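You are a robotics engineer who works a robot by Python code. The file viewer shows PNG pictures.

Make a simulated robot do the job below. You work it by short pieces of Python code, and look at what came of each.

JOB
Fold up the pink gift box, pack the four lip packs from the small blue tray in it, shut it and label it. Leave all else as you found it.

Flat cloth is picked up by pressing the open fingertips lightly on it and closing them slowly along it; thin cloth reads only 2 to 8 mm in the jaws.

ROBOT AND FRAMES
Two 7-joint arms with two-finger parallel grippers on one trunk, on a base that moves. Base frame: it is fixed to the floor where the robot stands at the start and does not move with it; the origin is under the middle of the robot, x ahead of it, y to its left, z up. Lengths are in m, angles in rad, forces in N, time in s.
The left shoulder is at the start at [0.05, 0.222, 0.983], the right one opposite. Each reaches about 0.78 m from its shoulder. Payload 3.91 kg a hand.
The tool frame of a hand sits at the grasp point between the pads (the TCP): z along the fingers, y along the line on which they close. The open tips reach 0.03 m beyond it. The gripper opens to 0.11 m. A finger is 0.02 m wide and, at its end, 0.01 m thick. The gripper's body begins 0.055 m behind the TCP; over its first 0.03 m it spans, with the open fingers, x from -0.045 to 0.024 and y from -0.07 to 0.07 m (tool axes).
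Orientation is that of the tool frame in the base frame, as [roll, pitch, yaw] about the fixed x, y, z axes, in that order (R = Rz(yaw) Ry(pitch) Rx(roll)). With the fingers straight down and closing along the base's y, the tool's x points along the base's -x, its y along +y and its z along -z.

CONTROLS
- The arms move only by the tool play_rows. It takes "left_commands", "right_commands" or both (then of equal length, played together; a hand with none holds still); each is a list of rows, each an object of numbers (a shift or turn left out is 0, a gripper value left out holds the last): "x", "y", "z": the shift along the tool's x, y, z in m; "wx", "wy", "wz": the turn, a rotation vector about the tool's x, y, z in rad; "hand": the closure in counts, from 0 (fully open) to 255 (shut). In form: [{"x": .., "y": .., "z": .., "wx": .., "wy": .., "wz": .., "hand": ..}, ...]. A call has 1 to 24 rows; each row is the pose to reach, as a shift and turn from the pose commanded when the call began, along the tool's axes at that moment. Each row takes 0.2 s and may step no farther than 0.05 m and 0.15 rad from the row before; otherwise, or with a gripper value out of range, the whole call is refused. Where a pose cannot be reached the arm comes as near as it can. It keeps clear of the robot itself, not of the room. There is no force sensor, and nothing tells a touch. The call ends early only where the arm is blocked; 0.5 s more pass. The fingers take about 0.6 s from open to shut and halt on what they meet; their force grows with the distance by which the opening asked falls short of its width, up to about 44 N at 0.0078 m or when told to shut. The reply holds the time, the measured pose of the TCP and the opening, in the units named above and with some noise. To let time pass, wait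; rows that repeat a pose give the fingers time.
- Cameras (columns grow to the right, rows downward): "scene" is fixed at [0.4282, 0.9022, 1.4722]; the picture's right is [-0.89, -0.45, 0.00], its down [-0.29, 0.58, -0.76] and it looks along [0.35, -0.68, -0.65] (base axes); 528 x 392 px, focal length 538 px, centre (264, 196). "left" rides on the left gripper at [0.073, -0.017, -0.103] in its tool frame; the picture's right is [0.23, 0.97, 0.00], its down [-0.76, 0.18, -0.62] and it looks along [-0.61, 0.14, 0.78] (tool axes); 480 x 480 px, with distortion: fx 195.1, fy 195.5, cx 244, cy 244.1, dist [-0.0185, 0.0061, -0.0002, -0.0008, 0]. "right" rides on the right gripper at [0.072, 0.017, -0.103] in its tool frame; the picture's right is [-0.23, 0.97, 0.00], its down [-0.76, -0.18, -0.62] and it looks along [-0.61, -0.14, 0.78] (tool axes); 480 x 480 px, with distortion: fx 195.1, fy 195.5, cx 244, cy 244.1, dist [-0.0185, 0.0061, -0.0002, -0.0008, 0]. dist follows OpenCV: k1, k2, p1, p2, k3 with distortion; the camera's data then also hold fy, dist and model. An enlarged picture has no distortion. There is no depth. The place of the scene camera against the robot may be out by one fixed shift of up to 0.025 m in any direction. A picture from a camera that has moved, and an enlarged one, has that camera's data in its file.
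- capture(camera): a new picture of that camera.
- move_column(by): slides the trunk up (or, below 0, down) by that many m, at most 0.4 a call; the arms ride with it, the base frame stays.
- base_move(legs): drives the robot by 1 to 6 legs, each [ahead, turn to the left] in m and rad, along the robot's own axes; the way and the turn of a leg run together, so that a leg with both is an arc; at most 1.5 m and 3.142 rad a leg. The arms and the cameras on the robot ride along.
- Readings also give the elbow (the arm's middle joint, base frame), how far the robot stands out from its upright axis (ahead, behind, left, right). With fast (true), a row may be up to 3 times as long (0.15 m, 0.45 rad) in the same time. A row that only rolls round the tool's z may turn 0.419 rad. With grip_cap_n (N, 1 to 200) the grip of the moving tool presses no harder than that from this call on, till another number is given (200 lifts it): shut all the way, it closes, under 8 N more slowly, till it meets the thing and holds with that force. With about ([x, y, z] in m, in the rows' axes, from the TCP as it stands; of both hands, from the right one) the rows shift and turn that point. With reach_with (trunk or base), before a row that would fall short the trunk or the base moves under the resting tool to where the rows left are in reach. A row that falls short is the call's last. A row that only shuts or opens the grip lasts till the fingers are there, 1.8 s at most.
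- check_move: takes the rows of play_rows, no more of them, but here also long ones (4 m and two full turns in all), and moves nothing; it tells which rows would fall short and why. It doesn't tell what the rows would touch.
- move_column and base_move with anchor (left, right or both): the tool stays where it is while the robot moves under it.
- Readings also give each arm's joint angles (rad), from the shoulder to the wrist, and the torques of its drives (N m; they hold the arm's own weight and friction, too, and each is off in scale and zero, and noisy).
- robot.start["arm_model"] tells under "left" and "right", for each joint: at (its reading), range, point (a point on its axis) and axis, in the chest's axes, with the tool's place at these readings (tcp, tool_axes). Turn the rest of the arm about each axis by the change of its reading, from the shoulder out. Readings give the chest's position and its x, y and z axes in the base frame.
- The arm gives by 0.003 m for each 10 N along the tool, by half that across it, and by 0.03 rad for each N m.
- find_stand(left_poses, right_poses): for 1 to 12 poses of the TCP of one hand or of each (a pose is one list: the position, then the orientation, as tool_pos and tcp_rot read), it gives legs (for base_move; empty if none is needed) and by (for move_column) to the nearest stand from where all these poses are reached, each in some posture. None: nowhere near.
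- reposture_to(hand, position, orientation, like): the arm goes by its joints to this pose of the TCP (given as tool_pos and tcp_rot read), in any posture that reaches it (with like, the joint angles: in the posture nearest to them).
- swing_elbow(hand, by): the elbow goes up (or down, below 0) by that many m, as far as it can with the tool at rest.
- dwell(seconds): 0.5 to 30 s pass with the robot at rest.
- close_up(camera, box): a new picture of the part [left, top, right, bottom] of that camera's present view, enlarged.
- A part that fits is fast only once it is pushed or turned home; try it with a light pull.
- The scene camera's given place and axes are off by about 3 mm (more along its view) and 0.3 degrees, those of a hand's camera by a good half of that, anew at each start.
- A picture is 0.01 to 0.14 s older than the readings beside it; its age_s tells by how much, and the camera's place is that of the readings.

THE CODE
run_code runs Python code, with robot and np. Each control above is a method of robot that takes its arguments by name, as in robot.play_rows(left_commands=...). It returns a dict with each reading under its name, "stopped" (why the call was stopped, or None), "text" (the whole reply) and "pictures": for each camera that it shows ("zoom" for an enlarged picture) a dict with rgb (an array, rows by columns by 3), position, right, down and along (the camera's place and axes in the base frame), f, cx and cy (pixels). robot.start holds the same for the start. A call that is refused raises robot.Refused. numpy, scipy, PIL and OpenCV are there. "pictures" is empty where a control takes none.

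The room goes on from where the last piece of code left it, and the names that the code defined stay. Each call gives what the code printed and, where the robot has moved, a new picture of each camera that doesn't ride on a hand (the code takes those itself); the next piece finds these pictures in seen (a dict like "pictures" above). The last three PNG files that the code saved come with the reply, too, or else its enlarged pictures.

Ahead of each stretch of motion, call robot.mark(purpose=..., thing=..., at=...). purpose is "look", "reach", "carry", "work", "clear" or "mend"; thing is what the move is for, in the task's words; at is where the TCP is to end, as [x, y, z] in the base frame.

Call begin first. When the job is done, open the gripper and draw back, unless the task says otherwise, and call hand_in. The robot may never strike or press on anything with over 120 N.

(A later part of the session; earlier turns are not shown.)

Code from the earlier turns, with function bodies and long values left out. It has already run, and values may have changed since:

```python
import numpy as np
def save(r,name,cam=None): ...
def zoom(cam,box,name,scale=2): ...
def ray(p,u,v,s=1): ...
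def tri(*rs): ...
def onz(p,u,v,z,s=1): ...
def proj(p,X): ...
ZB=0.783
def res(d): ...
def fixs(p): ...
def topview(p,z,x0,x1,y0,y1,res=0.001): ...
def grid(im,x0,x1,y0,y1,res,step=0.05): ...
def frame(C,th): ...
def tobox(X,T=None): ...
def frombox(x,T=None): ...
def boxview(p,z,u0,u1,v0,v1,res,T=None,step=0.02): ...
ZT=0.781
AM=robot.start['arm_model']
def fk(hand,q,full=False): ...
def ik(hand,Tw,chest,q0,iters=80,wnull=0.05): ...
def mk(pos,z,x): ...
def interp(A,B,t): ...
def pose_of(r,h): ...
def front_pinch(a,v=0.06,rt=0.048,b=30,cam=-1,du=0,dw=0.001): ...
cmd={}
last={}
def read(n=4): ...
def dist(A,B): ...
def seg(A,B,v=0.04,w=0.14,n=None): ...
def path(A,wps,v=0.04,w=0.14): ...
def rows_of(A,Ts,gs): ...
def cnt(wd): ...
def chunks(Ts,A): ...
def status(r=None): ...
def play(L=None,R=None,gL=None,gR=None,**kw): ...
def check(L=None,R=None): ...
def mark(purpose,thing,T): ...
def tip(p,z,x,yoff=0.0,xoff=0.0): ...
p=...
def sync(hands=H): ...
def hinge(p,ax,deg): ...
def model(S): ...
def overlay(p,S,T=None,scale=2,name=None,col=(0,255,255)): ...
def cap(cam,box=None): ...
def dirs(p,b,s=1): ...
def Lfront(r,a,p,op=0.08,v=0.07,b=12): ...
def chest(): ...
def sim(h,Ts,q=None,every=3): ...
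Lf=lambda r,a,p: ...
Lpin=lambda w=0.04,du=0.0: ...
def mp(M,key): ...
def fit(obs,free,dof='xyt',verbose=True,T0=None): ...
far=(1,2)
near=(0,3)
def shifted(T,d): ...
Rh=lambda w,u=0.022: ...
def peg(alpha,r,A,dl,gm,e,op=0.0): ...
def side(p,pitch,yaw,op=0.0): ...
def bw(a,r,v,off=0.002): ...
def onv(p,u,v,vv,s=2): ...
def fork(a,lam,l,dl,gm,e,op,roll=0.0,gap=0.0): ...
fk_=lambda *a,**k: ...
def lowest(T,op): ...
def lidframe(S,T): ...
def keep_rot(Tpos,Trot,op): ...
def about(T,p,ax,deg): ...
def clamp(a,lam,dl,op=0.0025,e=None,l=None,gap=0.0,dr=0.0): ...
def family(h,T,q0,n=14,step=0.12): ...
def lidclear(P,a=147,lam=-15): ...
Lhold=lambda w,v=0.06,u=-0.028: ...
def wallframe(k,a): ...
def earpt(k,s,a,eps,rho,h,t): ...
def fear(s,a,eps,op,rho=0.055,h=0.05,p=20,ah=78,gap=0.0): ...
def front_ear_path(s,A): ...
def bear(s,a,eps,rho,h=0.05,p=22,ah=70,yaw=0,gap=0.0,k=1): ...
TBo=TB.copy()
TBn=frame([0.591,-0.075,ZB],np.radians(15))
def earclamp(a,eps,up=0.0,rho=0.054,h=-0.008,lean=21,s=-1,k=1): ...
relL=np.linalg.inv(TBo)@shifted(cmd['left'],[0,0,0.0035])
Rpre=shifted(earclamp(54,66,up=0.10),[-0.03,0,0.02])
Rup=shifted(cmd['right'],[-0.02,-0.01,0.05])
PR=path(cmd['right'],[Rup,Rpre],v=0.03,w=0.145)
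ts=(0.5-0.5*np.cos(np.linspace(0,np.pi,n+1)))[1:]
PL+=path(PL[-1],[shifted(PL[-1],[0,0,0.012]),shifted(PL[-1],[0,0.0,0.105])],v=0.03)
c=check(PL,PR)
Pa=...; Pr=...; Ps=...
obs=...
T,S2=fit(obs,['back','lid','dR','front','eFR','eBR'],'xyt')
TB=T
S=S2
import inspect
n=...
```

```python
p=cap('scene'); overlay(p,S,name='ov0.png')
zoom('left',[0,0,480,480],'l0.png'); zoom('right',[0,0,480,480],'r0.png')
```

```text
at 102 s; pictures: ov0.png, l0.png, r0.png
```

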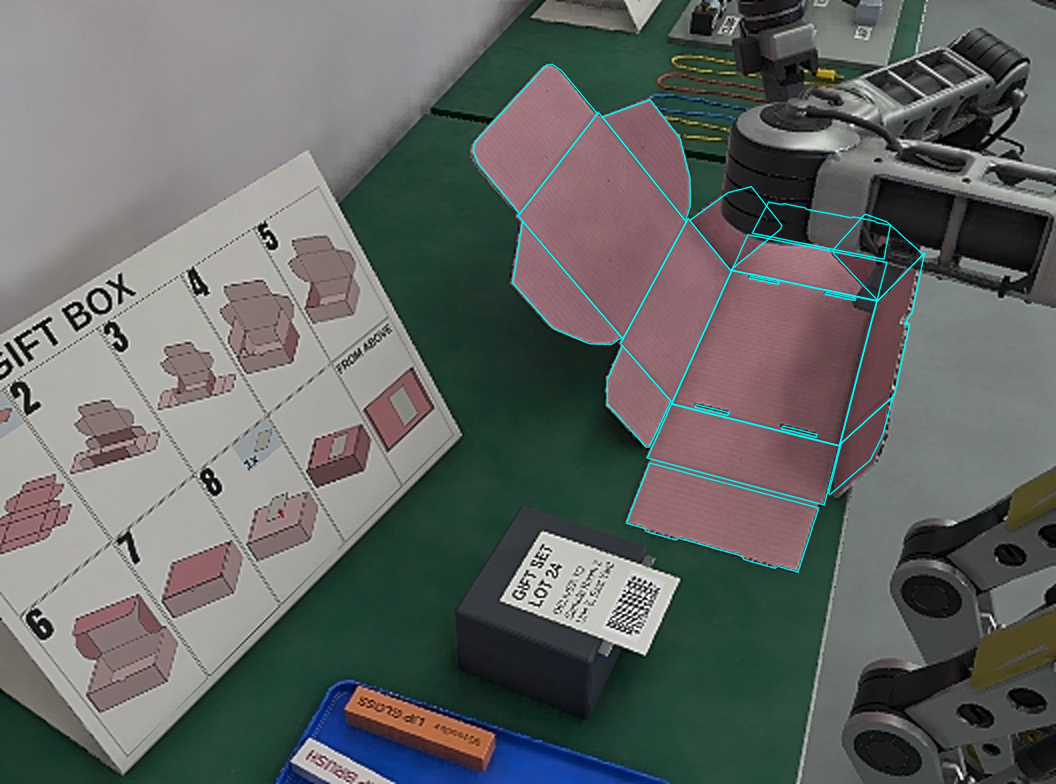

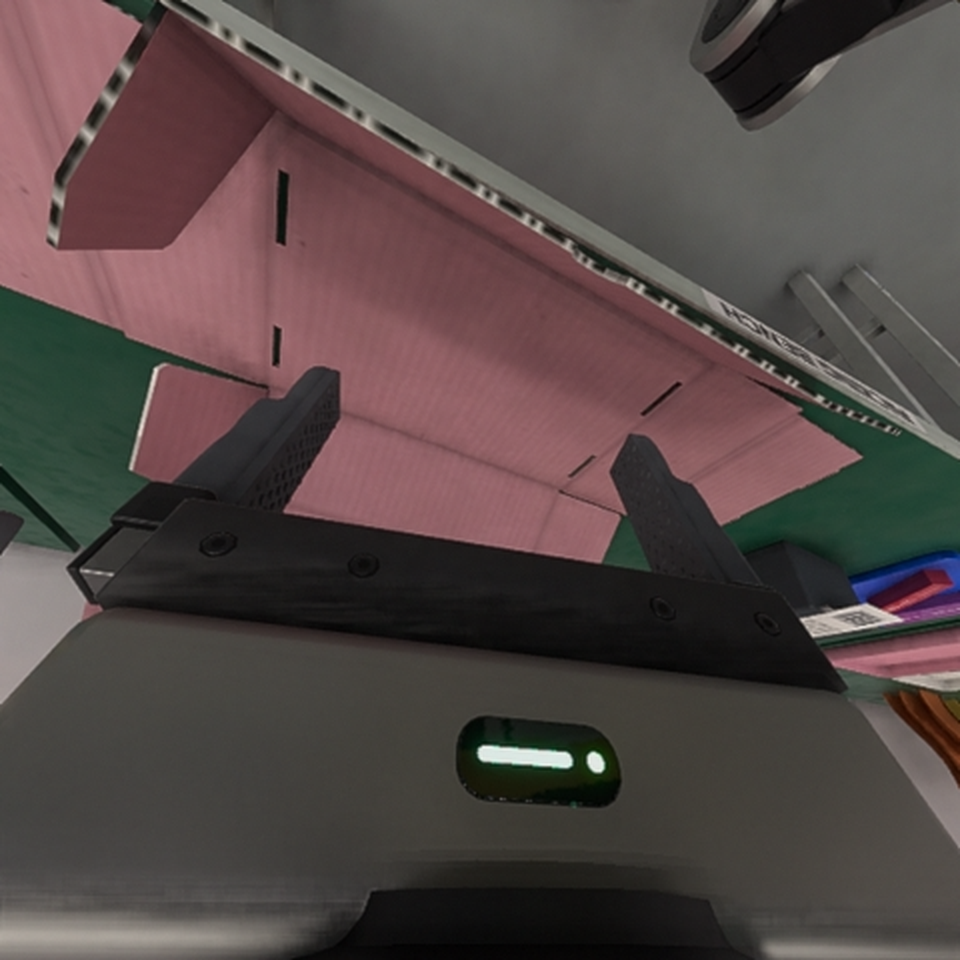

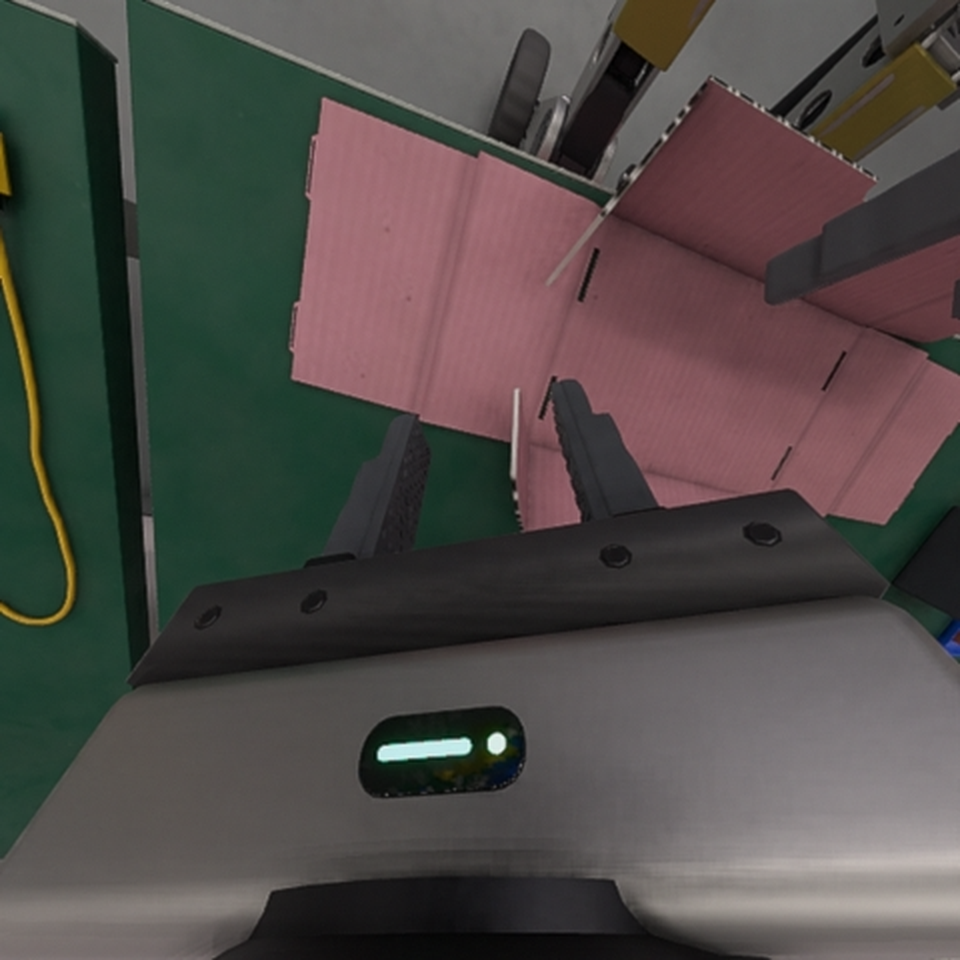

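```python
from scipy.spatial import cKDTree
def boxpts(x0,x1,y0,y1,z0,z1,st=0.004):
    g=[np.linspace(a,b,max(2,int(round((b-a)/st))+1)) for a,b in ((x0,x1),(y0,y1),(z0,z1))]
    P=np.stack(np.meshgrid(*g,indexing='ij'),-1); m=np.zeros(P.shape[:3],bool); m[[0,-1]]=1; m[:,[0,-1]]=1; m[:,:,[0,-1]]=1
    return P[m]
def cylpts(a,b,r,st=0.012):
    a=np.array(a,float);b=np.array(b,float);d=b-a;L=np.linalg.norm(d);d/=L
    e1=np.cross(d,[0.3,0.5,0.8]);e1/=np.linalg.norm(e1);e2=np.cross(d,e1)
    th=np.linspace(0,2*np.pi,int(2*np.pi*r/st),endpoint=False)
    return np.vstack([a+d*t+r*(np.outer(np.cos(th),e1)+np.outer(np.sin(th),e2)) for t in np.linspace(0,L,int(L/st)+2)])
_sph=np.random.RandomState(0).randn(300,3); _sph/=np.linalg.norm(_sph,axis=1)[:,None]
_fing=np.vstack([boxpts(-.01,.01,0,.01,.012,.03,.002),boxpts(-.011,.011,0,.016,-.02,.012,.003),boxpts(-.012,.012,0,.021,-.055,-.02)])
_body=np.vstack([boxpts(-.024,.024,-.062,.062,-.09,-.055,.005),boxpts(-.045,-.024,-.018,.018,-.09,-.055,.005),cylpts([0,0,-.09],[0,0,-.16],.045)])
def handpts(h,T,op,q=None):
    cy=-.017 if h=='left' else .017
    D={'f+':_fing+[0,op/2,0],'f-':(_fing+[0,op/2,0])*[1,-1,1],'body':_body,'cam':boxpts(.045,.102,cy-.026,cy+.026,-.14,-.088,.006)}
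    D={k:v@T[:3,:3].T+T[:3,3] for k,v in D.items()}
    W=T[:3,3]-0.19*T[:3,2]; D['wrist']=W+0.062*_sph
    if q is not None:
        P=fk(h,q,True)[1]@chest()[:3,:3].T+chest()[:3,3]; D['arm']=cylpts(P[3],W,0.052,0.02)
    return D
def polyd(X,P):
    n=np.cross(P[1]-P[0],P[-1]-P[0]); n/=np.linalg.norm(n); e1=(P[1]-P[0]);e1/=np.linalg.norm(e1);e2=np.cross(n,e1)
    Y=X-P[0]; h=Y@n; xy=np.c_[Y@e1,Y@e2]; Q=np.c_[(P-P[0])@e1,(P-P[0])@e2]
    ins=np.zeros(len(X),bool); dm=np.full(len(X),9.)
    for a,b in zip(Q,np.roll(Q,-1,0)):
        ab=b-a; t=np.clip((xy-a)@ab/(ab@ab),0,1); dm=np.minimum(dm,np.linalg.norm(xy-a-t[:,None]*ab,axis=1))
        if abs(ab[1])>1e-9: ins^=((a[1]>xy[:,1])!=(b[1]>xy[:,1]))&(xy[:,0]<a[0]+(xy[:,1]-a[1])*ab[0]/ab[1])
    return np.hypot(h,np.where(ins,0,dm))
def aabb(X,lo,hi):
    d=np.maximum(np.array(lo)-X,X-np.array(hi)); return np.where((d>0).any(1),np.linalg.norm(np.clip(d,0,9),axis=1),d.max(1))
def envd(X):
    e=(X[:,0]-(0.505-0.127*(X[:,1]+0.02)))*0.992
    o={'table':aabb(np.c_[e,X[:,1],X[:,2]],[0,-2,0.6],[1,2,ZT]),'printer':np.minimum(aabb(X,[.592,.355,.78],[.713,.481,.855]),aabb(X,[.565,.375,.85],[.6,.456,.856]))}
    o['board']=aabb(np.c_[X[:,0]-0.093*(X[:,1]-0.242)-0.3*(X[:,2]-ZT),X[:,1],X[:,2]],[.8375,.242,.78],[1.0,.67,1.1])
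    return o
def clear(h,T,op,Sx=None,Tb=None,q=None,lim=0.02,skip=()):
    out={}; M=model(Sx) if Sx is not None else {}
    for part,X in handpts(h,T,op,q).items():
        for k,d in envd(X).items():
            if d.min()<lim: out[part+':'+k]=d.min()
        Xb=tobox(X,Tb)
        for k,P in M.items():
            if k.startswith('slot') or k in skip: continue
            if np.linalg.norm(Xb.mean(0)-P.mean(0))>0.4: continue
            d=polyd(Xb,P).min()
            if d<lim: out[part+':'+k]=d
    return out
def sweep(h,Ts,ops,Ss,q=None,every=1,lim=0.015,skip=(),pq=False,Tb=None):
    q=np.array(last['r'][h+'_joint angles']) if q is None else q; worst={}; qs=[]
    for i,T in enumerate(Ts):
        q,err,P=ik(h,T,chest(),q,25); qs.append(q)
        if err[0]>0.002 or err[1]>0.02: print('  ik',i,np.round(err,3),np.round(q,2))
        if i%every and i!=len(Ts)-1: continue
        c=clear(h,T,ops[i] if np.ndim(ops) else ops,Ss[i] if isinstance(Ss,list) else Ss,Tb,q,lim,skip)
        for k,d in c.items():
            if k not in worst or d<worst[k][0]: worst[k]=(d,i)
    qs=np.array(qs); print(h,len(Ts),'rows; q min',np.round(qs.min(0),2),'max',np.round(qs.max(0),2),'end',np.round(q,2))
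    print('   ',{k:(round(d*1000,1),i) for k,(d,i) in sorted(worst.items())}); return q
def hh(TL,opL,TR,opR):
    A=np.vstack(list(handpts('left',TL,opL).values()));B=np.vstack(list(handpts('right',TR,opR).values()))
    return cKDTree(A).query(B)[0].min()
print(np.round(AM['left']['range'],2)); print(S); status()
print(fk('left',last['r']['left_joint angles'],True)[1]@chest()[:3,:3].T+chest()[:3,3])
print(last['r']['text'])
```

```text
[[-1.15  2.97]
 [-0.4   2.57]
 [-2.57  2.57]
 [ 0.03  2.51]
 [-2.86  2.86]
 [-2.01  2.01]
 [-3.    3.  ]]
{'front': np.float64(64.17390646867325), 'back': np.float64(45.227112293531725), 'lid': np.float64(0.838190766509487), 'tuck': 0, 'eFL': 0, 'eFR': np.float64(65.4536402744285), 'eBL': 0, 'eBR': np.float64(61.78172477204835), 'oL': 0, 'oR': 0, 'iL': 0, 'iR': 0, 'dL': np.float64(1.4698873891801632), 'dR': np.float64(16.59278972061512)}
left tcp(box) [-0.0669 -0.0131  0.1317] err mm [-0.2 -0.  -0.6] rot err 0.002 grip 0.1103 q [ 1.55  0.02 -1.64  1.99 -1.84  1.72 -0.85] elbow [0.5772, 0.2098, 1.1103]
right tcp(box) [ 0.0569 -0.1983  0.1651] err mm [-0.2 -0.2 -0.4] rot err 0.005 grip 0.0501 q [ 1.44  0.74 -1.35  1.49 -1.4   1.88 -2.98] elbow [0.5142, -0.4075, 1.0934]
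t 101.6 chest [0.2309, 0.0006, 1.1199] stopped None
[[ 0.2806  0.1585  1.1199]
 [ 0.2805  0.2229  1.1199]
 [ 0.3698  0.2251  1.1179]
 [ 0.5784  0.2103  1.1119]
 [ 0.5613  0.1177  1.1063]
 [ 0.4858 -0.0627  1.0965]
 [ 0.5009 -0.0575  1.0439]]
time_s: 101.6
left_tool_pos: [0.537, -0.0448, 0.9147]
left_tcp_rot: [3.141, 0.298, -2.812]
left_grip_width: 0.1103
left_joint angles: [1.548, 0.023, -1.635, 1.99, -1.84, 1.717, -0.853]
left_joint torques: [8.33, -0.6, 6.73, 0.88, -0.18, 0.2, 0.05]
left_elbow: [0.5772, 0.2098, 1.1103]
right_tool_pos: [0.6773, -0.2178, 0.9481]
right_tcp_rot: [2.891, -0.216, -2.479]
right_grip_width: 0.0501
right_joint angles: [1.445, 0.74, -1.353, 1.492, -1.396, 1.881, -2.981]
right_joint torques: [16.67, 0.81, 4.6, 1.57, 0.25, 0.11, 0.12]
right_elbow: [0.5142, -0.4075, 1.0934]
left joints allow a turn about the tool's z of: [2.094, -3.84]
right joints allow a turn about the tool's z of: [6.109, 0.0]
trunk travel left (down, up): [-0.359, 0.124]
robot x, y, heading: [0.2328, -0.0006, 0.002]
stands out: [0.564, 0.293, 0.293, 0.477]
chest position: [0.2309, 0.0006, 1.1199]
chest axes: [[1.0, 0.0016, 0.0001], [-0.0016, 1.0, 0.0], [-0.0001, 0.0, 1.0]]
at 102 s; pictures: none, as the robot has not moved
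```

```python
TBcur=TB.copy()
TBn=frame([0.5616,-0.085,ZB],np.radians(7.2))
def fpin(a,up=0.0,v=0.04,w=0.032,camside=1,lean=10):
    T=tip([-0.084,v,w],dirs(90,lean),[0,camside,0]); T=about(T,[-0.083,0,0],[0,1,0],a-90); return shifted(T,-up*T[:3,2])
for cs in (1,-1):
    TB=TBcur
    A=path(cmd['left'],[fpin(64,0.065,camside=cs),fpin(64,0,camside=cs)])
    q=sweep('left',A,0.04,S,every=2)
    B=seg(A[-1],TBn@np.linalg.inv(TBcur)@A[-1],0.02); q=sweep('left',B,0.002,None,q=q)
    TB=TBn
    for k,a in ((-1,64),(1,45)):
        for eps,rho,yw in ((0,.055,0),(60,.052,0),(125,.045,25)):
            T=bear(1,a,eps,rho,h=0.055,p=28,ah=72,yaw=yw,k=k)
            S2=dict(S); S2['eFL' if k<0 else 'eBL']=eps
            if k>0: S2['eFL']=64
            qq,err,P=ik('left',T,chest(),q,80)
            print(cs,k,eps,np.round(qq,2),np.round(err,3),np.round(P[3],2),{a:round(b*1000,1) for a,b in clear('left',T,0.0,S2,q=qq).items()})
TB=TBcur
```

```text
ik 12 [0.003 0.008] [ 1.87  0.   -1.98  2.5  -2.09  1.42 -1.93]
  ik 13 [0.015 0.043] [ 1.87  0.01 -1.99  2.5  -2.13  1.41 -2.03]
left 16 rows; q min [ 1.63 -0.02 -2.17  2.03 -2.35  1.36 -2.1 ] max [ 1.87  0.03 -1.7   2.5  -1.79  1.65 -0.92] end [ 1.71  0.03 -2.17  2.39 -2.35  1.36 -2.1 ]
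    {'f-:front': (np.float64(9.8), 8)}
left 4 rows; q min [ 1.56 -0.21 -2.12  2.24 -2.32  1.43 -2.09] max [ 1.66 -0.03 -2.02  2.36 -2.24  1.56 -2.05] end [ 1.56 -0.21 -2.02  2.24 -2.24  1.56 -2.05]
    {}
1 -1 0 [ 1.75 -0.39 -2.56  2.5  -2.85  2.   -2.99] [0.131 1.432] [0.55 0.1  1.15] {'f+:eFL': np.float64(10.5), 'f-:eFL': np.float64(0.2)}
1 -1 60 [ 1.97 -0.39 -2.56  2.5  -2.85  2.   -2.78] [0.134 1.517] [0.54 0.1  1.21] {'f+:eFL': np.float64(5.3), 'f-:eFL': np.float64(0.3)}
1 -1 125 [ 0.86  1.01 -1.43  2.33 -1.61  0.63 -1.03] [0. 0.] [0.41 0.46 1.01] {'f+:eFL': np.float64(0.6), 'f-:eFL': np.float64(2.3)}
1 1 0 [ 1.35  0.5  -1.98  0.75 -2.85 -1.72 -2.99] [0.132 1.868] [0.54 0.35 1.05] {'f+:eBL': np.float64(0.0), 'f-:eBL': np.float64(4.8), 'wrist:printer': np.float64(13.3)}
1 1 60 [ 1.3   0.55 -1.66  0.81 -2.85 -1.92 -2.99] [0.185 1.789] [0.53 0.36 1.05] {'f+:eBL': np.float64(0.3), 'f-:eBL': np.float64(3.9)}
1 1 125 [ 1.94  0.54 -2.56  2.32 -2.85  0.64 -2.99] [0.064 1.576] [0.53 0.37 1.2 ] {'f+:eBL': np.float64(3.9), 'f-:eBL': np.float64(2.8)}
  ik 9 [0.014 0.043] [ 1.71  0.08 -1.92  2.5  -2.17  1.56  1.02]
left 12 rows; q min [ 1.6   0.05 -2.11  2.06 -2.37  1.44 -0.67] max [ 1.71  0.13 -1.68  2.5  -1.83  1.65  1.02] end [ 1.62  0.08 -2.11  2.39 -2.37  1.44  0.96]
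    {'f+:front': (np.float64(9.6), 6)}
left 4 rows; q min [ 1.53 -0.2  -2.08  2.25 -2.34  1.48  1.  ] max [ 1.59  0.01 -2.02  2.36 -2.25  1.58  1.08] end [ 1.53 -0.2  -2.02  2.25 -2.25  1.58  1.08]
    {}
-1 -1 0 [-0.12  1.41 -1.01  2.5  -2.64  0.06 -0.39] [0.008 0.017] [0.28 0.51 1.05] {'f+:eFL': np.float64(10.5), 'f-:eFL': np.float64(0.2)}
-1 -1 60 [ 0.56  1.35 -1.46  2.5  -2.44  0.15 -0.34] [0.003 0.006] [0.33 0.51 1.05] {'f+:eFL': np.float64(5.3), 'f-:eFL': np.float64(0.3)}
-1 -1 125 [ 1.82  0.72 -2.51  2.33 -2.24 -0.08 -0.14] [0. 0.] [0.51 0.41 1.16] {'f+:eFL': np.float64(0.6), 'f-:eFL': np.float64(2.3)}
-1 1 0 [ 1.69  0.69 -2.56  1.5  -2.75 -0.83  1.12] [0. 0.] [0.52 0.4  1.13] {'f+:eBL': np.float64(0.0), 'f-:eBL': np.float64(4.8), 'wrist:printer': np.float64(13.3)}
-1 1 60 [ 1.82  0.76 -2.56  1.76 -2.78 -0.68  1.16] [0.    0.001] [0.5  0.42 1.16] {'f+:eBL': np.float64(0.3), 'f-:eBL': np.float64(3.9)}
-1 1 125 [ 1.38  0.93 -1.89  2.09 -2.11  0.26  0.56] [0. 0.] [0.47 0.45 1.08] {'f+:eBL': np.float64(3.9), 'f-:eBL': np.float64(2.8)}
at 102 s; pictures: none, as the robot has not moved
```

```python
_chest0=chest
CH={'d':np.zeros(3)}
def chest():
    T=np.eye(4);T[:3,:3]=np.array(last['r']['chest axes']).T;T[:3,3]=np.array(last['r']['chest position'])+CH['d'];return T
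def margin(h,q):
    rg=np.array(AM[h]['range']); return np.minimum(q-rg[:,0],rg[:,1]-q).min()
def flapst(s,O,phi):
    # returns point function on the inner wall: r along it, t off its outer face (box frame v,w)
    o=np.radians(O);p=np.radians(phi); e=lambda a:np.array([0,s*np.cos(a),np.sin(a)])
    A=np.array([0,s*.1285,0])+.0837*e(o); Bp=A+.0055*e(o+p/2)
    return (lambda r,t,u=0: Bp+r*e(o+p)+t*e(o+p-np.pi/2)+[u,0,0]),(lambda r,t,u=0: A-r*e(o)+t*e(o-np.pi/2)+[u,0,0])
def rod(s,O,phi,r=0.02,gap=0.0,psi=40,pitch=0,u=-0.062):
    I_,_=flapst(s,O,phi); ps,pt=np.radians([psi,pitch]); z=np.array([np.cos(ps)*np.cos(pt),-s*np.sin(ps)*np.cos(pt),-np.sin(pt)])
    T=mk([0,0,0],z,[0,0,1]); nrm=I_(0,-1)-I_(0,0)
    ext=max((T[:3,:3]@np.array([x,y,0]))@nrm for x in (-.01,.01) for y in (-.01,.01))
    return tip(I_(r,0.002+ext+gap,u),z,[0,0,1])
def vfold(s,pA,pitch,op,lean=0):
    # pA: the inner finger's pad-side tip edge; hand pitched below horizontal, pointing at the box; camera toward the robot
    pt=np.radians(pitch); z=np.array([0,-s*np.cos(pt),-np.sin(pt)]); up=np.array([0,-s*np.sin(pt),np.cos(pt)])
    return tip(np.array(pA)-up*op/2,z,[-1,0,0])
def press(s,w,v=0.126,u=0,camside=1,lean=0):
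    ln=np.radians(lean); return tip([u,s*v,w],[np.sin(ln),0,-np.cos(ln)],[0,camside,0])
TB=TBn
def Rpin(w,v=-0.02,u=0.0,p=84): return tip([u,v,w],dirs(p,0),[-1,0,0])
keysL=[fpin(64,camside=-1),bear(1,64,0,.055,h=.055,p=28,ah=72,k=-1),bear(1,64,125,.045,h=.055,p=28,ah=72,yaw=25,k=-1),bear(1,45,0,.055,h=.055,p=32,ah=72),bear(1,45,125,.045,h=.055,p=28,ah=72,yaw=25),
       rod(1,0,0,gap=.012),rod(1,50,8),rod(1,100,15),Lhold(0,0.04,0.0),vfold(1,flapst(1,52,10)[0](.05,.004),30,.078),vfold(1,flapst(1,90,90)[0](.05,.002),45,.078),vfold(1,flapst(1,90,180)[0](.05,.002),90,.008)]
keysR=[Rpin(0),rod(-1,0,0,gap=.012),rod(-1,50,8),rod(-1,100,15),press(-1,.09,.157,.028),press(-1,.067),vfold(-1,flapst(-1,52,10)[0](.05,.004),30,.078),vfold(-1,flapst(-1,90,180)[0](.05,.002),90,.008)]
TB=TBcur
for d in ([-0.06,0,0],[-0.10,0,0],[-0.10,0,-0.06],[-0.14,0,-0.05]):
    CH['d']=np.array(d); print('shift',d)
    for h,keys in (('left',keysL),('right',keysR)):
        q=np.array(last['r'][h+'_joint angles']); A=shifted(cmd[h],np.array(d))
        for i,K in enumerate(keys):
            mm=9;bad=0
            for T in seg(A,K,0.04,0.14):
                q,err,P=ik(h,T,chest(),q,25); mm=min(mm,margin(h,q)); bad=max(bad,err[0])
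            A=K; print('  ',h,i,np.round(q,2),'minmargin',round(mm,2),'err',round(bad,3),'elbow',np.round(P[3],2))
CH['d']=np.zeros(3)
```

```text
2.13 -2.46 -0.29  0.2 ] minmargin 0.01 err 0.011 elbow [0.46 0.38 1.19]
   left 3 [ 1.65  0.53 -2.56  1.2  -2.77 -0.98  1.27] minmargin 0.01 err 0.009 elbow [0.48 0.36 1.13]
   left 4 [ 1.75  0.68 -2.32  1.86 -2.33 -0.06  1.03] minmargin 0.01 err 0.0 elbow [0.46 0.4  1.15]
   left 5 [-0.56  0.79 -0.59  1.92 -2.48 -0.6  -0.35] minmargin 0.07 err 0.0 elbow [0.12 0.43 0.93]
   left 6 [-0.7   0.8  -0.44  2.33 -2.08 -0.33 -0.8 ] minmargin 0.18 err 0.0 elbow [0.1  0.43 0.95]
   left 7 [-0.75  0.11 -0.41  2.39 -2.14  0.23 -1.2 ] minmargin 0.13 err 0.0 elbow [0.03 0.25 0.89]
   left 8 [ 1.21  0.11 -1.63  1.72 -2.21  1.58 -1.39] minmargin 0.12 err 0.0 elbow [0.5  0.24 1.01]
   left 9 [ 0.82  1.3  -1.26  2.03 -0.85  0.68 -2.94] minmargin 0.07 err 0.0 elbow [0.3  0.51 1.06]
   left 10 [ 1.11  0.85 -1.46  2.06 -1.71  0.75 -1.92] minmargin 0.35 err 0.0 elbow [0.41 0.43 1.03]
   left 11 [ 1.41  0.4  -1.67  1.86 -1.76  1.46 -1.55] minmargin 0.45 err 0.0 elbow [0.5  0.32 1.07]
   right 0 [ 1.3   0.63 -1.66  1.96 -1.97  1.39 -1.89] minmargin 0.21 err 0.0 elbow [ 0.46 -0.38  1.05]
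   right 1 [-0.29  1.13 -0.56  1.38  0.26  1.07 -2.62] minmargin 0.25 err 0.0 elbow [ 0.2  -0.49  0.98]
   right 2 [-0.98  1.39  0.09  1.85  0.52  0.89 -2.75] minmargin 0.17 err 0.0 elbow [ 0.19 -0.51  1.07]
   right 3 [-0.86  1.09  0.13  2.18  0.12  0.49 -2.51] minmargin 0.19 err 0.0 elbow [ 0.13 -0.49  1.02]
   right 4 [-0.91  2.51  0.55  1.83 -1.11  0.93 -0.93] minmargin 0.06 err 0.0 elbow [ 0.43 -0.39  1.26]
   right 5 [-0.96  2.51  0.59  1.96 -1.26  0.89 -0.72] minmargin 0.05 err 0.0 elbow [ 0.43 -0.39  1.25]
   right 6 [-1.14  1.95  0.89  1.29 -0.23  1.41 -2.99] minmargin 0.01 err 0.14 elbow [ 0.34 -0.49  1.16]
   right 7 [-1.05  2.54  0.58  1.93 -1.32  0.82 -2.25] minmargin 0.01 err 0.115 elbow [ 0.45 -0.38  1.23]
shift [-0.1, 0, 0]
   left 0 [ 1.48  0.05 -1.92  2.08 -2.3   1.45  0.68] minmargin 0.37 err 0.0 elbow [0.48 0.22 1.08]
   left 1 [ 1.22  1.26 -2.08  2.31 -2.49 -0.03 -0.16] minmargin 0.02 err 0.0 elbow [0.28 0.5  1.07]
   left 2 [ 1.91  0.54 -2.56  1.98 -2.6  -0.4   0.39] minmargin 0.01 err 0.006 elbow [0.43 0.37 1.19]
   left 3 [ 1.57  0.42 -2.55  0.92 -2.74 -1.13  1.33] minmargin 0.01 err 0.003 elbow [0.46 0.33 1.1 ]
   left 4 [ 1.79  0.56 -2.41  1.69 -2.38 -0.21  1.18] minmargin 0.02 err 0.0 elbow [0.44 0.37 1.16]
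   left 5 [-0.45  0.77 -0.59  1.88 -2.48 -0.52 -0.29] minmargin 0.12 err 0.0 elbow [0.1  0.42 0.91]
   left 6 [-0.59  0.69 -0.37  2.28 -2.11 -0.16 -0.72] minmargin 0.23 err 0.0 elbow [0.07 0.41 0.92]
   left 7 [-0.61  0.03 -0.36  2.33 -2.26  0.34 -1.04] minmargin 0.18 err 0.0 elbow [0.03 0.22 0.87]
   left 8 [ 1.22  0.1  -1.59  1.58 -2.2   1.54 -1.52] minmargin 0.19 err 0.0 elbow [0.46 0.23 1.02]
   left 9 [ 0.75  1.18 -1.09  1.89 -0.92  0.8  -2.87] minmargin 0.13 err 0.0 elbow [0.28 0.49 1.03]
   left 10 [ 1.04  0.77 -1.32  1.9  -1.63  0.84 -2.06] minmargin 0.36 err 0.0 elbow [0.38 0.42 1.01]
   left 11 [ 1.37  0.37 -1.6   1.7  -1.77  1.5  -1.68] minmargin 0.51 err 0.0 elbow [0.46 0.31 1.06]
   right 0 [ 1.32  0.59 -1.65  1.8  -1.92  1.36 -2.01] minmargin 0.19 err 0.0 elbow [ 0.43 -0.37  1.05]
   right 1 [-0.18  1.02 -0.48  1.29  0.07  1.04 -2.45] minmargin 0.42 err 0.0 elbow [ 0.17 -0.47  0.96]
   right 2 [-0.59  1.21 -0.05  1.77  0.18  0.78 -2.42] minmargin 0.56 err 0.0 elbow [ 0.14 -0.5   1.02]
   right 3 [-0.6   1.08 -0.01  2.1  -0.    0.44 -2.33] minmargin 0.41 err 0.0 elbow [ 0.12 -0.48  0.99]
   right 4 [ 1.24  0.81 -1.19  1.64 -1.79  1.72 -0.92] minmargin 0.29 err 0.0 elbow [ 0.39 -0.42  1.06]
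   right 5 [ 1.25  0.83 -1.32  1.78 -1.78  1.63 -0.77] minmargin 0.34 err 0.0 elbow [ 0.39 -0.43  1.06]
   right 6 [ 0.68  0.72 -0.18  0.97 -1.42  1.96 -2.99] minmargin 0.01 err 0.0 elbow [ 0.34 -0.42  0.96]
   right 7 [ 1.01  0.77 -1.1   1.76 -1.94  1.7  -2.4 ] minmargin 0.01 err 0.0 elbow [ 0.38 -0.42  1.01]
shift [-0.1, 0, -0.06]
   left 0 [ 1.65  0.06 -1.82  2.14 -2.11  1.47  0.68] minmargin 0.37 err 0.0 elbow [0.48 0.22 1.08]
   left 1 [ 1.8   1.28 -2.49  2.46 -2.04 -0.01 -0.43] minmargin 0.01 err 0.025 elbow [0.28 0.5  1.07]
   left 2 [ 2.11  0.57 -2.56  2.07 -2.71 -0.43  0.61] minmargin 0.01 err 0.017 elbow [0.41 0.38 1.18]
   left 3 [ 1.74  0.47 -2.56  1.07 -2.78 -1.11  1.42] minmargin 0.01 err 0.004 elbow [0.45 0.35 1.09]
   left 4 [ 2.01  0.55 -2.49  1.77 -2.43 -0.23  1.37] minmargin 0.01 err 0.0 elbow [0.42 0.37 1.16]
   left 5 [-0.61  0.75 -0.37  2.12 -2.54 -0.32 -0.25] minmargin 0.06 err 0.0 elbow [0.07 0.42 0.87]
   left 6 [-0.68  0.48 -0.15  2.49 -2.23  0.17 -0.63] minmargin 0.03 err 0.0 elbow [0.03 0.36 0.84]
   left 7 [-0.61 -0.13 -0.36  2.5  -2.53  0.58 -0.85] minmargin 0.01 err 0.007 elbow [0.03 0.18 0.81]
   left 8 [ 1.37  0.11 -1.57  1.64 -2.05  1.59 -1.48] minmargin 0.01 err 0.0 elbow [0.47 0.24 1.  ]
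   left 9 [ 0.86  1.23 -1.04  1.97 -0.92  0.86 -2.71] minmargin 0.29 err 0.0 elbow [0.27 0.5  0.99]
   left 10 [ 1.15  0.79 -1.26  1.97 -1.56  0.94 -1.97] minmargin 0.5 err 0.0 elbow [0.39 0.42 0.97]
   left 11 [ 1.51  0.38 -1.58  1.73 -1.63  1.55 -1.67] minmargin 0.45 err 0.0 elbow [0.46 0.32 1.04]
   right 0 [ 1.46  0.61 -1.63  1.86 -1.79  1.43 -1.99] minmargin 0.2 err 0.0 elbow [ 0.44 -0.37  1.03]
   right 1 [ 0.03  1.35 -0.91  1.53  0.53  1.01 -2.68] minmargin 0.32 err 0.0 elbow [ 0.2  -0.51  0.98]
   right 2 [ 0.    1.68 -0.85  1.93  0.8   0.91 -2.79] minmargin 0.21 err 0.0 elbow [ 0.19 -0.52  1.08]
   right 3 [ 0.26  1.65 -1.02  2.25  1.03  0.62 -2.99] minmargin 0.01 err 0.0 elbow [ 0.19 -0.52  1.07]
   right 4 [-0.87  2.56  0.61  1.64 -0.96  1.1  -1.08] minmargin 0.01 err 0.0 elbow [ 0.39 -0.38  1.21]
   right 5 [-0.9   2.53  0.67  1.8  -1.08  1.06 -0.89] minmargin 0.03 err 0.0 elbow [ 0.39 -0.38  1.2 ]
   right 6 [-1.14  2.03  1.    1.16 -0.26  1.52 -2.99] minmargin 0.01 err 0.123 elbow [ 0.32 -0.48  1.11]
   right 7 [-1.    2.51  0.71  1.79 -1.18  1.02 -2.41] minmargin 0.01 err 0.098 elbow [ 0.4  -0.39  1.18]
shift [-0.14, 0, -0.05]
   left 0 [ 1.58  0.12 -1.81  2.03 -2.15  1.42  0.53] minmargin 0.37 err 0.0 elbow [0.44 0.24 1.07]
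   left 1 [ 1.87  1.11 -2.56  2.32 -2.07 -0.14 -0.29] minmargin 0.01 err 0.001 elbow [0.28 0.49 1.1 ]
   left 2 [ 2.05  0.51 -2.56  1.89 -2.72 -0.53  0.64] minmargin 0.01 err 0.008 elbow [0.38 0.36 1.18]
   left 3 [ 1.59  0.34 -2.54  0.68 -2.75 -1.29  1.48] minmargin 0.01 err 0.001 elbow [0.43 0.31 1.06]
   left 4 [ 1.95  0.45 -2.51  1.56 -2.47 -0.35  1.45] minmargin 0.01 err 0.0 elbow [0.4  0.34 1.16]
   left 5 [-0.44  0.73 -0.42  2.02 -2.55 -0.28 -0.18] minmargin 0.09 err 0.0 elbow [0.06 0.42 0.86]
   left 6 [-0.5   0.46 -0.18  2.37 -2.26  0.22 -0.56] minmargin 0.14 err 0.0 elbow [0.03 0.35 0.83]
   left 7 [-0.44 -0.12 -0.31  2.39 -2.54  0.6  -0.76] minmargin 0.11 err 0.0 elbow [0.03 0.18 0.79]
   left 8 [ 1.34  0.08 -1.53  1.47 -2.08  1.55 -1.63] minmargin 0.13 err 0.0 elbow [0.43 0.23 1.  ]
   left 9 [ 0.81  1.08 -0.93  1.8  -1.    0.97 -2.71] minmargin 0.3 err 0.0 elbow [0.26 0.48 0.97]
   left 10 [ 1.09  0.69 -1.17  1.79 -1.54  1.02 -2.11] minmargin 0.47 err 0.0 elbow [0.36 0.4  0.96]
   left 11 [ 1.46  0.33 -1.53  1.55 -1.68  1.57 -1.8 ] minmargin 0.44 err 0.0 elbow [0.43 0.3  1.04]
   right 0 [ 1.44  0.55 -1.63  1.68 -1.78  1.41 -2.12] minmargin 0.18 err 0.0 elbow [ 0.4  -0.36  1.04]
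   right 1 [-0.01  1.17 -0.64  1.39  0.22  0.95 -2.43] minmargin 0.55 err 0.0 elbow [ 0.16 -0.49  0.94]
   right 2 [-0.34  1.46 -0.3   1.8   0.5   0.76 -2.52] minmargin 0.48 err 0.0 elbow [ 0.15 -0.52  1.03]
   right 3 [-0.38  1.31 -0.14  2.12  0.4   0.37 -2.51] minmargin 0.39 err 0.0 elbow [ 0.13 -0.51  0.99]
   right 4 [ 1.48  0.73 -1.36  1.43 -1.66  1.71 -1.  ] minmargin 0.29 err 0.0 elbow [ 0.38 -0.4   1.05]
   right 5 [ 1.5   0.76 -1.47  1.6  -1.62  1.62 -0.85] minmargin 0.34 err 0.0 elbow [ 0.37 -0.41  1.06]
   right 6 [ 0.97  0.72 -0.4   0.76 -1.36  1.97 -2.99] minmargin 0.01 err 0.0 elbow [ 0.34 -0.41  0.95]
   right 7 [ 1.25  0.72 -1.21  1.6  -1.81  1.71 -2.45] minmargin 0.01 err 0.0 elbow [ 0.37 -0.4   1.  ]
at 102 s; pictures: none, as the robot has not moved
```

```python
TB=TBcur
mark('reach','front wall of the pink gift box',fpin(64,camside=-1))
r=robot.base_move(legs=[[-0.10,0]]); last['r']=r; sync(); status()
G0=fpin(64,camside=-1); G0u=fpin(64,0.065,camside=-1)
TBn=frame([0.561,-0.08,ZB],np.radians(7.2)); G1=TBn@np.linalg.inv(TBcur)@G0
TB=TBn
K=[G0u,G0,G1,shifted(G1,-0.065*G1[:3,2]),shifted(bear(1,64,0,.055,h=.055,p=28,ah=72,k=-1,gap=.02),[0,0.04,0.02])]+[bear(1,64,e,.055-.01*e/125,h=.055,p=28,ah=72,k=-1,yaw=25*max(0,e-60)/65) for e in (0,40,80,125)]
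K+=[shifted(K[-1],[0,0.08,0.08]),shifted(bear(1,45,0,.055,h=.055,p=32,ah=72,gap=.02),[0,0.03,0.03])]+[bear(1,45,e,.055-.01*e/125,h=.055,p=32,ah=72,yaw=25*max(0,e-60)/65) for e in (0,40,80,125)]
K+=[shifted(K[-1],[-0.05,0.08,0.08]),rod(1,0,0,gap=.012),rod(1,50,8),rod(1,100,15),Lhold(0.1,0.04,0.0),Lhold(0,0.04,0.0)]
TB=TBcur
try: check(L=K)
except Exception as e: print(e)
try: check(L=K[:11])
except Exception as e: print(e)
p=cap('scene'); overlay(p,S,name='ov0.png'); pl=cap('left'); overlay(pl,S,name='l0.png')
```

```text
left tcp(box) [-0.1651 -0.0043  0.1308] err mm [0. 0. 0.] rot err 0.0 grip 0.1103 q [ 1.55  0.02 -1.64  1.99 -1.84  1.72 -0.85] elbow [0.4774, 0.2079, 1.1102]
right tcp(box) [-0.0424 -0.1902  0.1668] err mm [0. 0. 0.] rot err 0.0 grip 0.0501 q [ 1.44  0.74 -1.35  1.49 -1.4   1.88 -2.98] elbow [0.4106, -0.408, 1.0965]
t 103.0 chest [0.1304, 0.0012, 1.12] stopped None
left hand would fall short: row 5, 6, 7, 8, 20, 21 (row 5: joint 4 at its end (1 is at the shoulder); short by 0.14 m and 0.716 rad; another posture of the arm reaches the last pose; with reach_with the robot looks for a place from which the rows are in reach)
left hand would fall short: row 5, 6, 7, 8 (row 5: joint 4 at its end (1 is at the shoulder); short by 0.14 m and 0.716 rad; another posture of the arm reaches the last pose; with reach_with the robot looks for a place from which the rows are in reach)
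at 103 s; pictures: scene, ov0.png, l0.png
```

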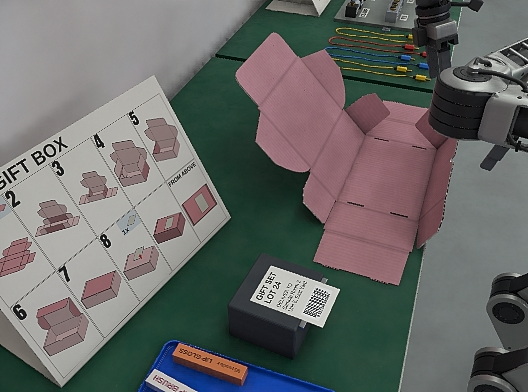

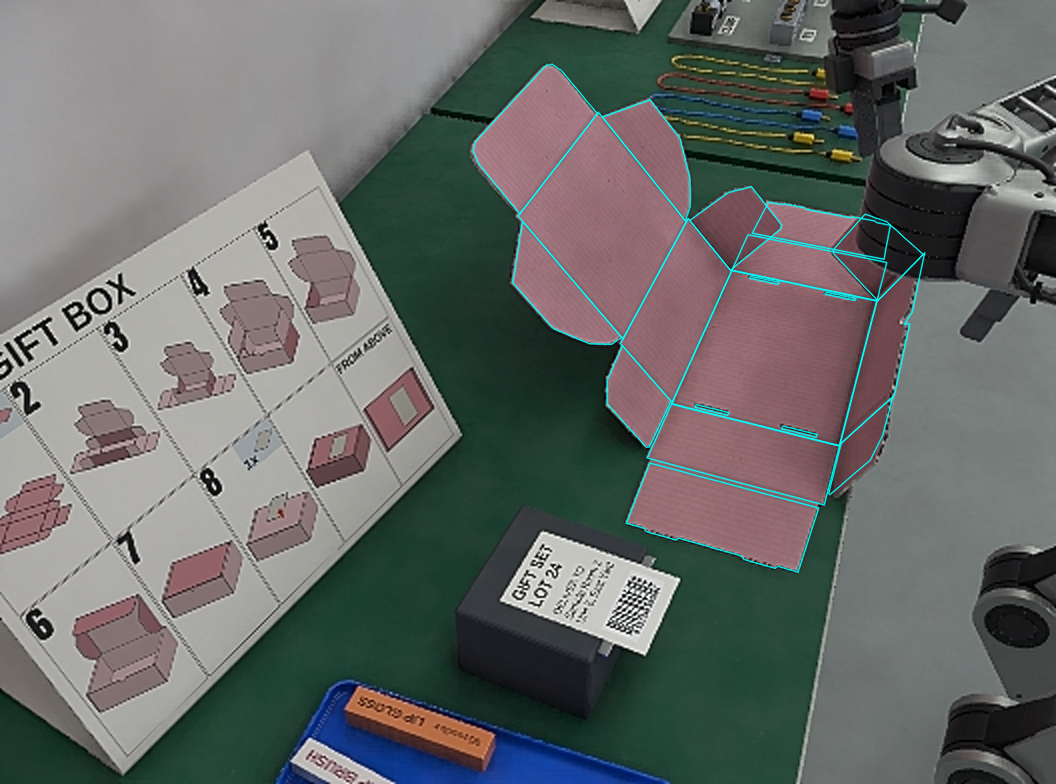

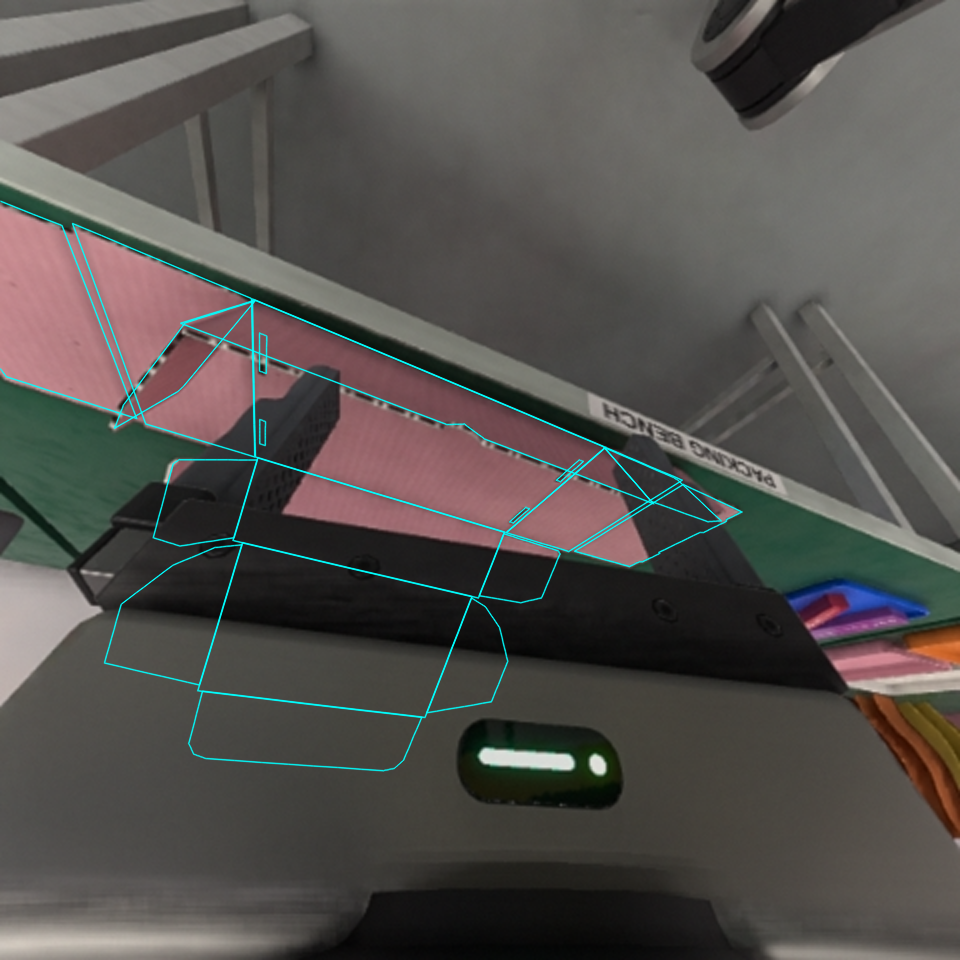

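```python
def touch(P,nrm,z,x,gap=0.0):
    """closed fingers: the tip's foremost corner lies on the card's outer face at P; nrm points from the finger into the card"""
    T=mk([0,0,0],z,x); ext=max((T[:3,:3]@np.array([a,b,0]))@nrm for a in (-.01,.01) for b in (-.01,.01))
    return tip(np.array(P)-(ext+gap)*nrm,z,x)
def ear(s,k,a,eps,rho,h=0.055,p=28,ah=72,yaw=0,gap=0.0,roll=0):
    d,n=wallframe(k,a); e=np.radians(eps); V=np.array([0,s,0.]); nrm=-V*np.sin(e)+n*np.cos(e)
    dh,nh=wallframe(k,ah); pr,yw=np.radians([p,yaw]); z=(-V*np.cos(yw)-nh*np.sin(yw))*np.cos(pr)-dh*np.sin(pr)
    x=np.cross(dh,z)*(-s); x/=np.linalg.norm(x); x=x*np.sign(-x[0]); y=np.cross(z,x); y*=np.sign(y[2]); rl=np.radians(roll)
    return touch(earpt(k,s,a,eps,rho,h,0.002),nrm,z,x*np.cos(rl)+y*np.sin(rl),gap)
def rod(s,O,phi,r=0.02,gap=0.0,psi=40,pitch=0,u=-0.062,roll=0):
    I_,_=flapst(s,O,phi); ps,pt=np.radians([psi,pitch]); z=np.array([np.cos(ps)*np.cos(pt),-s*np.sin(ps)*np.cos(pt),-np.sin(pt)])
    x=np.array([-np.sin(ps),-s*np.cos(ps),0]); y=np.cross(z,x); y*=np.sign(y[2]); rl=np.radians(roll)
    return touch(I_(r,0.002,u),I_(0,-1)-I_(0,0),z,x*np.cos(rl)+y*np.sin(rl),gap)
for cs in (1,-1):
  for rl in (0,40):
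    TB=TBcur; G0=fpin(64,camside=cs); G0u=fpin(64,0.065,camside=cs); G1=TBn@np.linalg.inv(TBcur)@G0
    TB=TBn
    K=[G0u,G0,G1,shifted(G1,-0.065*G1[:3,2]),shifted(ear(1,-1,64,0,.055,gap=.02,roll=rl),[0,0.04,0.02])]+[ear(1,-1,64,e,.055-.01*e/125,yaw=25*max(0,e-60)/65,roll=rl) for e in (0,40,80,125)]
    K+=[shifted(K[-1],[0,0.08,0.08]),shifted(ear(1,1,45,0,.055,p=32,gap=.02,roll=rl),[0,0.03,0.03])]+[ear(1,1,45,e,.055-.01*e/125,p=32,yaw=25*max(0,e-60)/65,roll=rl) for e in (0,40,80,125)]
    K+=[shifted(K[-1],[-0.05,0.08,0.08]),rod(1,0,0,gap=.012,roll=rl),rod(1,50,8,roll=rl),rod(1,100,15,roll=rl),Lhold(0.1,0.04,0.0),Lhold(0,0.04,0.0)]
    TB=TBcur; print('cam',cs,'roll',rl)
    try: check(L=K)
    except Exception as e: print(e)
    q=np.array(last['r']['left_joint angles']); A=cmd['left']
    for i,Kk in enumerate(K):
        mm=9;bad=0
        for T in seg(A,Kk,0.04,0.14):
            q,err,P=ik('left',T,chest(),q,25); mm=min(mm,margin('left',q)); bad=max(bad,err[0])
        A=Kk
        if i in (2,4,5,8,10,11,14,16,18,20): print('  ',i+1,np.round(q,2),'minmargin',round(mm,2),'err',round(bad,3),'elbow',np.round(P[3],2))
```

```text
cam 1 roll 0
left hand would fall short: row 5, 20, 21 (row 5: joint 4 at its end (1 is at the shoulder); short by 0.112 m and 1.1 rad; another posture of the arm reaches the last pose; with reach_with the robot looks for a place from which the rows are in reach)
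   3 [ 1.67 -0.02 -2.06  2.09 -2.22  1.29 -2.32] minmargin 0.38 err 0.0 elbow [0.48 0.2  1.14]
   5 [-0.08  1.44 -0.72  2.35 -0.94  0.27 -2.99] minmargin 0.01 err 0.007 elbow [0.19 0.52 1.07]
   6 [-0.05  1.17 -0.66  2.31 -1.55  0.42 -2.84] minmargin 0.01 err 0.0 elbow [0.19 0.49 0.99]
   9 [ 0.54  0.72 -0.81  1.98 -1.52  1.11 -2.83] minmargin 0.18 err 0.0 elbow [0.31 0.41 0.93]
   11 [ 0.93  0.44 -0.63  0.76 -1.35  1.55 -2.83] minmargin 0.18 err 0.0 elbow [0.41 0.34 0.97]
   12 [ 0.84  0.44 -0.64  0.89 -1.36  1.47 -2.76] minmargin 0.24 err 0.0 elbow [0.4  0.34 0.95]
   15 [ 0.67  0.55 -0.72  1.67 -1.83  1.05 -1.81] minmargin 0.83 err 0.0 elbow [0.35 0.37 0.92]
   17 [-0.33  0.88 -0.77  1.88 -2.24 -0.62 -2.03] minmargin 0.3 err 0.0 elbow [0.13 0.44 0.93]
   19 [-0.59  0.09 -0.37  2.34 -2.33  0.3  -2.5 ] minmargin 0.18 err 0.0 elbow [0.03 0.24 0.86]
   21 [ 1.31  0.11 -1.69  1.59 -2.12  1.46 -1.47] minmargin 0.37 err 0.0 elbow [0.47 0.24 1.04]
cam 1 roll 40
left hand would fall short: row 20, 21 (row 20: joint 3, 7 at its end (1 is at the shoulder); short by 0.034 m and 0.576 rad; another posture of the arm reaches the last pose; with reach_with the robot looks for a place from which the rows are in reach)
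   3 [ 1.67 -0.02 -2.06  2.09 -2.22  1.29 -2.32] minmargin 0.38 err 0.0 elbow [0.48 0.2  1.14]
   5 [ 0.59  1.48 -1.43  2.35 -0.61  0.21 -2.99] minmargin 0.01 err 0.0 elbow [0.21 0.52 1.08]
   6 [ 0.81  1.31 -1.64  2.32 -1.21  0.1  -2.37] minmargin 0.18 err 0.0 elbow [0.25 0.51 1.05]
   9 [ 1.11  0.9  -1.53  1.98 -1.16  0.68 -2.26] minmargin 0.41 err 0.0 elbow [0.36 0.44 1.03]
   11 [ 1.14  0.57 -1.32  0.77 -0.75  1.34 -2.24] minmargin 0.6 err 0.0 elbow [0.42 0.37 1.02]
   12 [ 1.09  0.58 -1.33  0.9  -0.77  1.23 -2.2 ] minmargin 0.78 err 0.0 elbow [0.41 0.37 1.  ]
   15 [ 1.34  0.76 -1.69  1.67 -1.29  0.46 -1.12] minmargin 0.84 err 0.0 elbow [0.4  0.41 1.06]
   17 [-0.45  0.76 -0.57  1.86 -2.52 -0.53 -1.12] minmargin 0.11 err 0.0 elbow [0.1  0.42 0.91]
   19 [-0.61  0.05 -0.35  2.33 -2.26  0.33 -1.9 ] minmargin 0.18 err 0.0 elbow [0.03 0.23 0.87]
   21 [ 1.31  0.11 -1.69  1.59 -2.11  1.46 -1.46] minmargin 0.38 err 0.0 elbow [0.47 0.24 1.04]
cam -1 roll 0
left hand would fall short: row 5, 6, 7, 8, 9, 10, 11, 16, 17, 19, 20, 21 (row 5: joint 4 at its end (1 is at the shoulder); short by 0.145 m and 1.292 rad; another posture of the arm reaches the last pose; with reach_with the robot looks for a place from which the rows are in reach)
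   3 [ 1.46  0.07 -1.91  2.09 -2.32  1.46  0.67] minmargin 0.38 err 0.0 elbow [0.48 0.23 1.08]
   5 [ 1.78  1.44 -2.56  2.34 -2.85 -0.26 -1.14] minmargin 0.01 err 0.094 elbow [0.23 0.52 1.11]
   6 [ 1.27  1.27 -2.14  2.31 -2.45 -0.05 -1.77] minmargin 0.18 err 0.0 elbow [0.28 0.5  1.08]
   9 [ 1.91  0.57 -2.56  1.98 -2.65 -0.4  -1.15] minmargin 0.01 err 0.006 elbow [0.43 0.37 1.19]
   11 [ 1.54  0.44 -2.53  0.76 -2.78 -1.27 -0.2 ] minmargin 0.01 err 0.079 elbow [0.45 0.34 1.1 ]
   12 [ 1.55  0.43 -2.52  0.89 -2.77 -1.14 -0.23] minmargin 0.04 err 0.0 elbow [0.46 0.34 1.1 ]
   15 [ 1.88  0.49 -2.51  1.67 -2.43 -0.25 -0.26] minmargin 0.01 err 0.0 elbow [0.44 0.35 1.19]
   17 [-0.47  0.76 -0.55  1.88 -2.53 -0.52 -1.82] minmargin 0.01 err 0.016 elbow [0.1  0.42 0.91]
   19 [-0.58  0.11 -0.38  2.34 -2.39  0.28 -2.43] minmargin 0.18 err 0.0 elbow [0.03 0.25 0.86]
   21 [ 1.31  0.11 -1.69  1.59 -2.12  1.46 -1.47] minmargin 0.37 err 0.0 elbow [0.47 0.24 1.04]
cam -1 roll 40
left hand would fall short: row 5, 6, 7, 8, 10, 11, 16, 17, 19 (row 5: joint 4 at its end (1 is at the shoulder); short by 0.145 m and 0.925 rad; another posture of the arm reaches the last pose; with reach_with the robot looks for a place from which the rows are in reach)
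   3 [ 1.46  0.07 -1.91  2.09 -2.32  1.46  0.67] minmargin 0.38 err 0.0 elbow [0.48 0.23 1.08]
   5 [ 1.89  1.51 -2.56  2.37 -2.85 -0.31 -0.23] minmargin 0.01 err 0.095 elbow [0.21 0.52 1.11]
   6 [ 1.24  1.27 -2.12  2.32 -2.44 -0.05 -1.09] minmargin 0.18 err 0.0 elbow [0.28 0.5  1.08]
   9 [ 1.91  0.57 -2.56  1.98 -2.65 -0.4  -0.45] minmargin 0.01 err 0.006 elbow [0.43 0.37 1.19]
   11 [ 1.55  0.44 -2.53  0.77 -2.78 -1.27  0.5 ] minmargin 0.01 err 0.079 elbow [0.45 0.34 1.1 ]
   12 [ 1.56  0.43 -2.52  0.9  -2.77 -1.14  0.47] minmargin 0.04 err 0.0 elbow [0.46 0.34 1.1 ]
   15 [ 1.88  0.49 -2.51  1.67 -2.43 -0.25  0.44] minmargin 0.01 err 0.0 elbow [0.44 0.35 1.19]
   17 [-0.46  0.76 -0.57  1.86 -2.53 -0.53 -1.12] minmargin 0.01 err 0.015 elbow [0.1  0.42 0.91]
   19 [-0.61  0.05 -0.35  2.33 -2.26  0.33 -1.9 ] minmargin 0.18 err 0.0 elbow [0.03 0.23 0.87]
   21 [ 1.31  0.11 -1.69  1.59 -2.11  1.46 -1.46] minmargin 0.38 err 0.0 elbow [0.47 0.24 1.04]
at 103 s; pictures: scene
```

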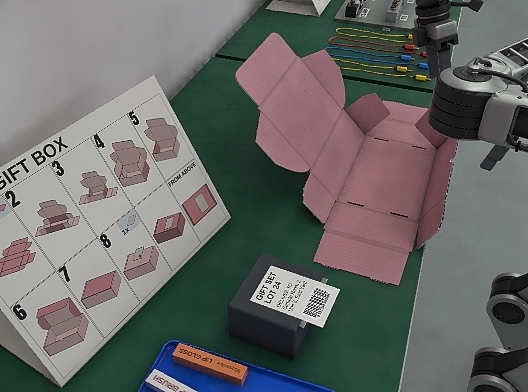

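```python
TB=TBcur
G0=fpin(63.5,camside=1); G0u=fpin(63.5,0.062,camside=1); G1=TBn@np.linalg.inv(TBcur)@G0
A=path(cmd['left'],[G0u,(G0,0.022)])
ops=list(np.linspace(0.11,0.036,len(A)-3))+[0.036]*3
sweep('left',A,ops,S)
TB=TBn; Rh=tip([0.0,-0.05,0.125],[0,0,-1],[-1,0,0]); TB=TBcur
Rr=path(cmd['right'],[Rh],v=0.03,w=0.12); sweep('right',Rr,0.11,S); print('hands',[round(hh(a,0.036,b,0.11),3) for a,b in ((G0u,Rh),(G0,Rh),(G1,Rh),(A[4],Rr[4]),(A[8],Rr[min(8,len(Rr)-1)]))],len(A),len(Rr))
```

```text
left 17 rows; q min [ 1.63  0.02 -2.15  2.01 -2.29  1.14 -2.45] max [ 1.85  0.26 -1.71  2.32 -1.81  1.64 -0.95] end [ 1.73  0.21 -2.15  2.16 -2.29  1.14 -2.45]
    {}
right 6 rows; q min [ 1.49  0.64 -1.66  1.56 -1.51  1.52 -2.85] max [ 1.66  0.75 -1.41  1.79 -1.39  1.8  -2.12] end [ 1.66  0.64 -1.66  1.79 -1.51  1.52 -2.12]
    {}
hands [np.float64(0.083), np.float64(0.066), np.float64(0.066), np.float64(0.071), np.float64(0.071)] 17 6
at 103 s; pictures: none, as the robot has not moved
```

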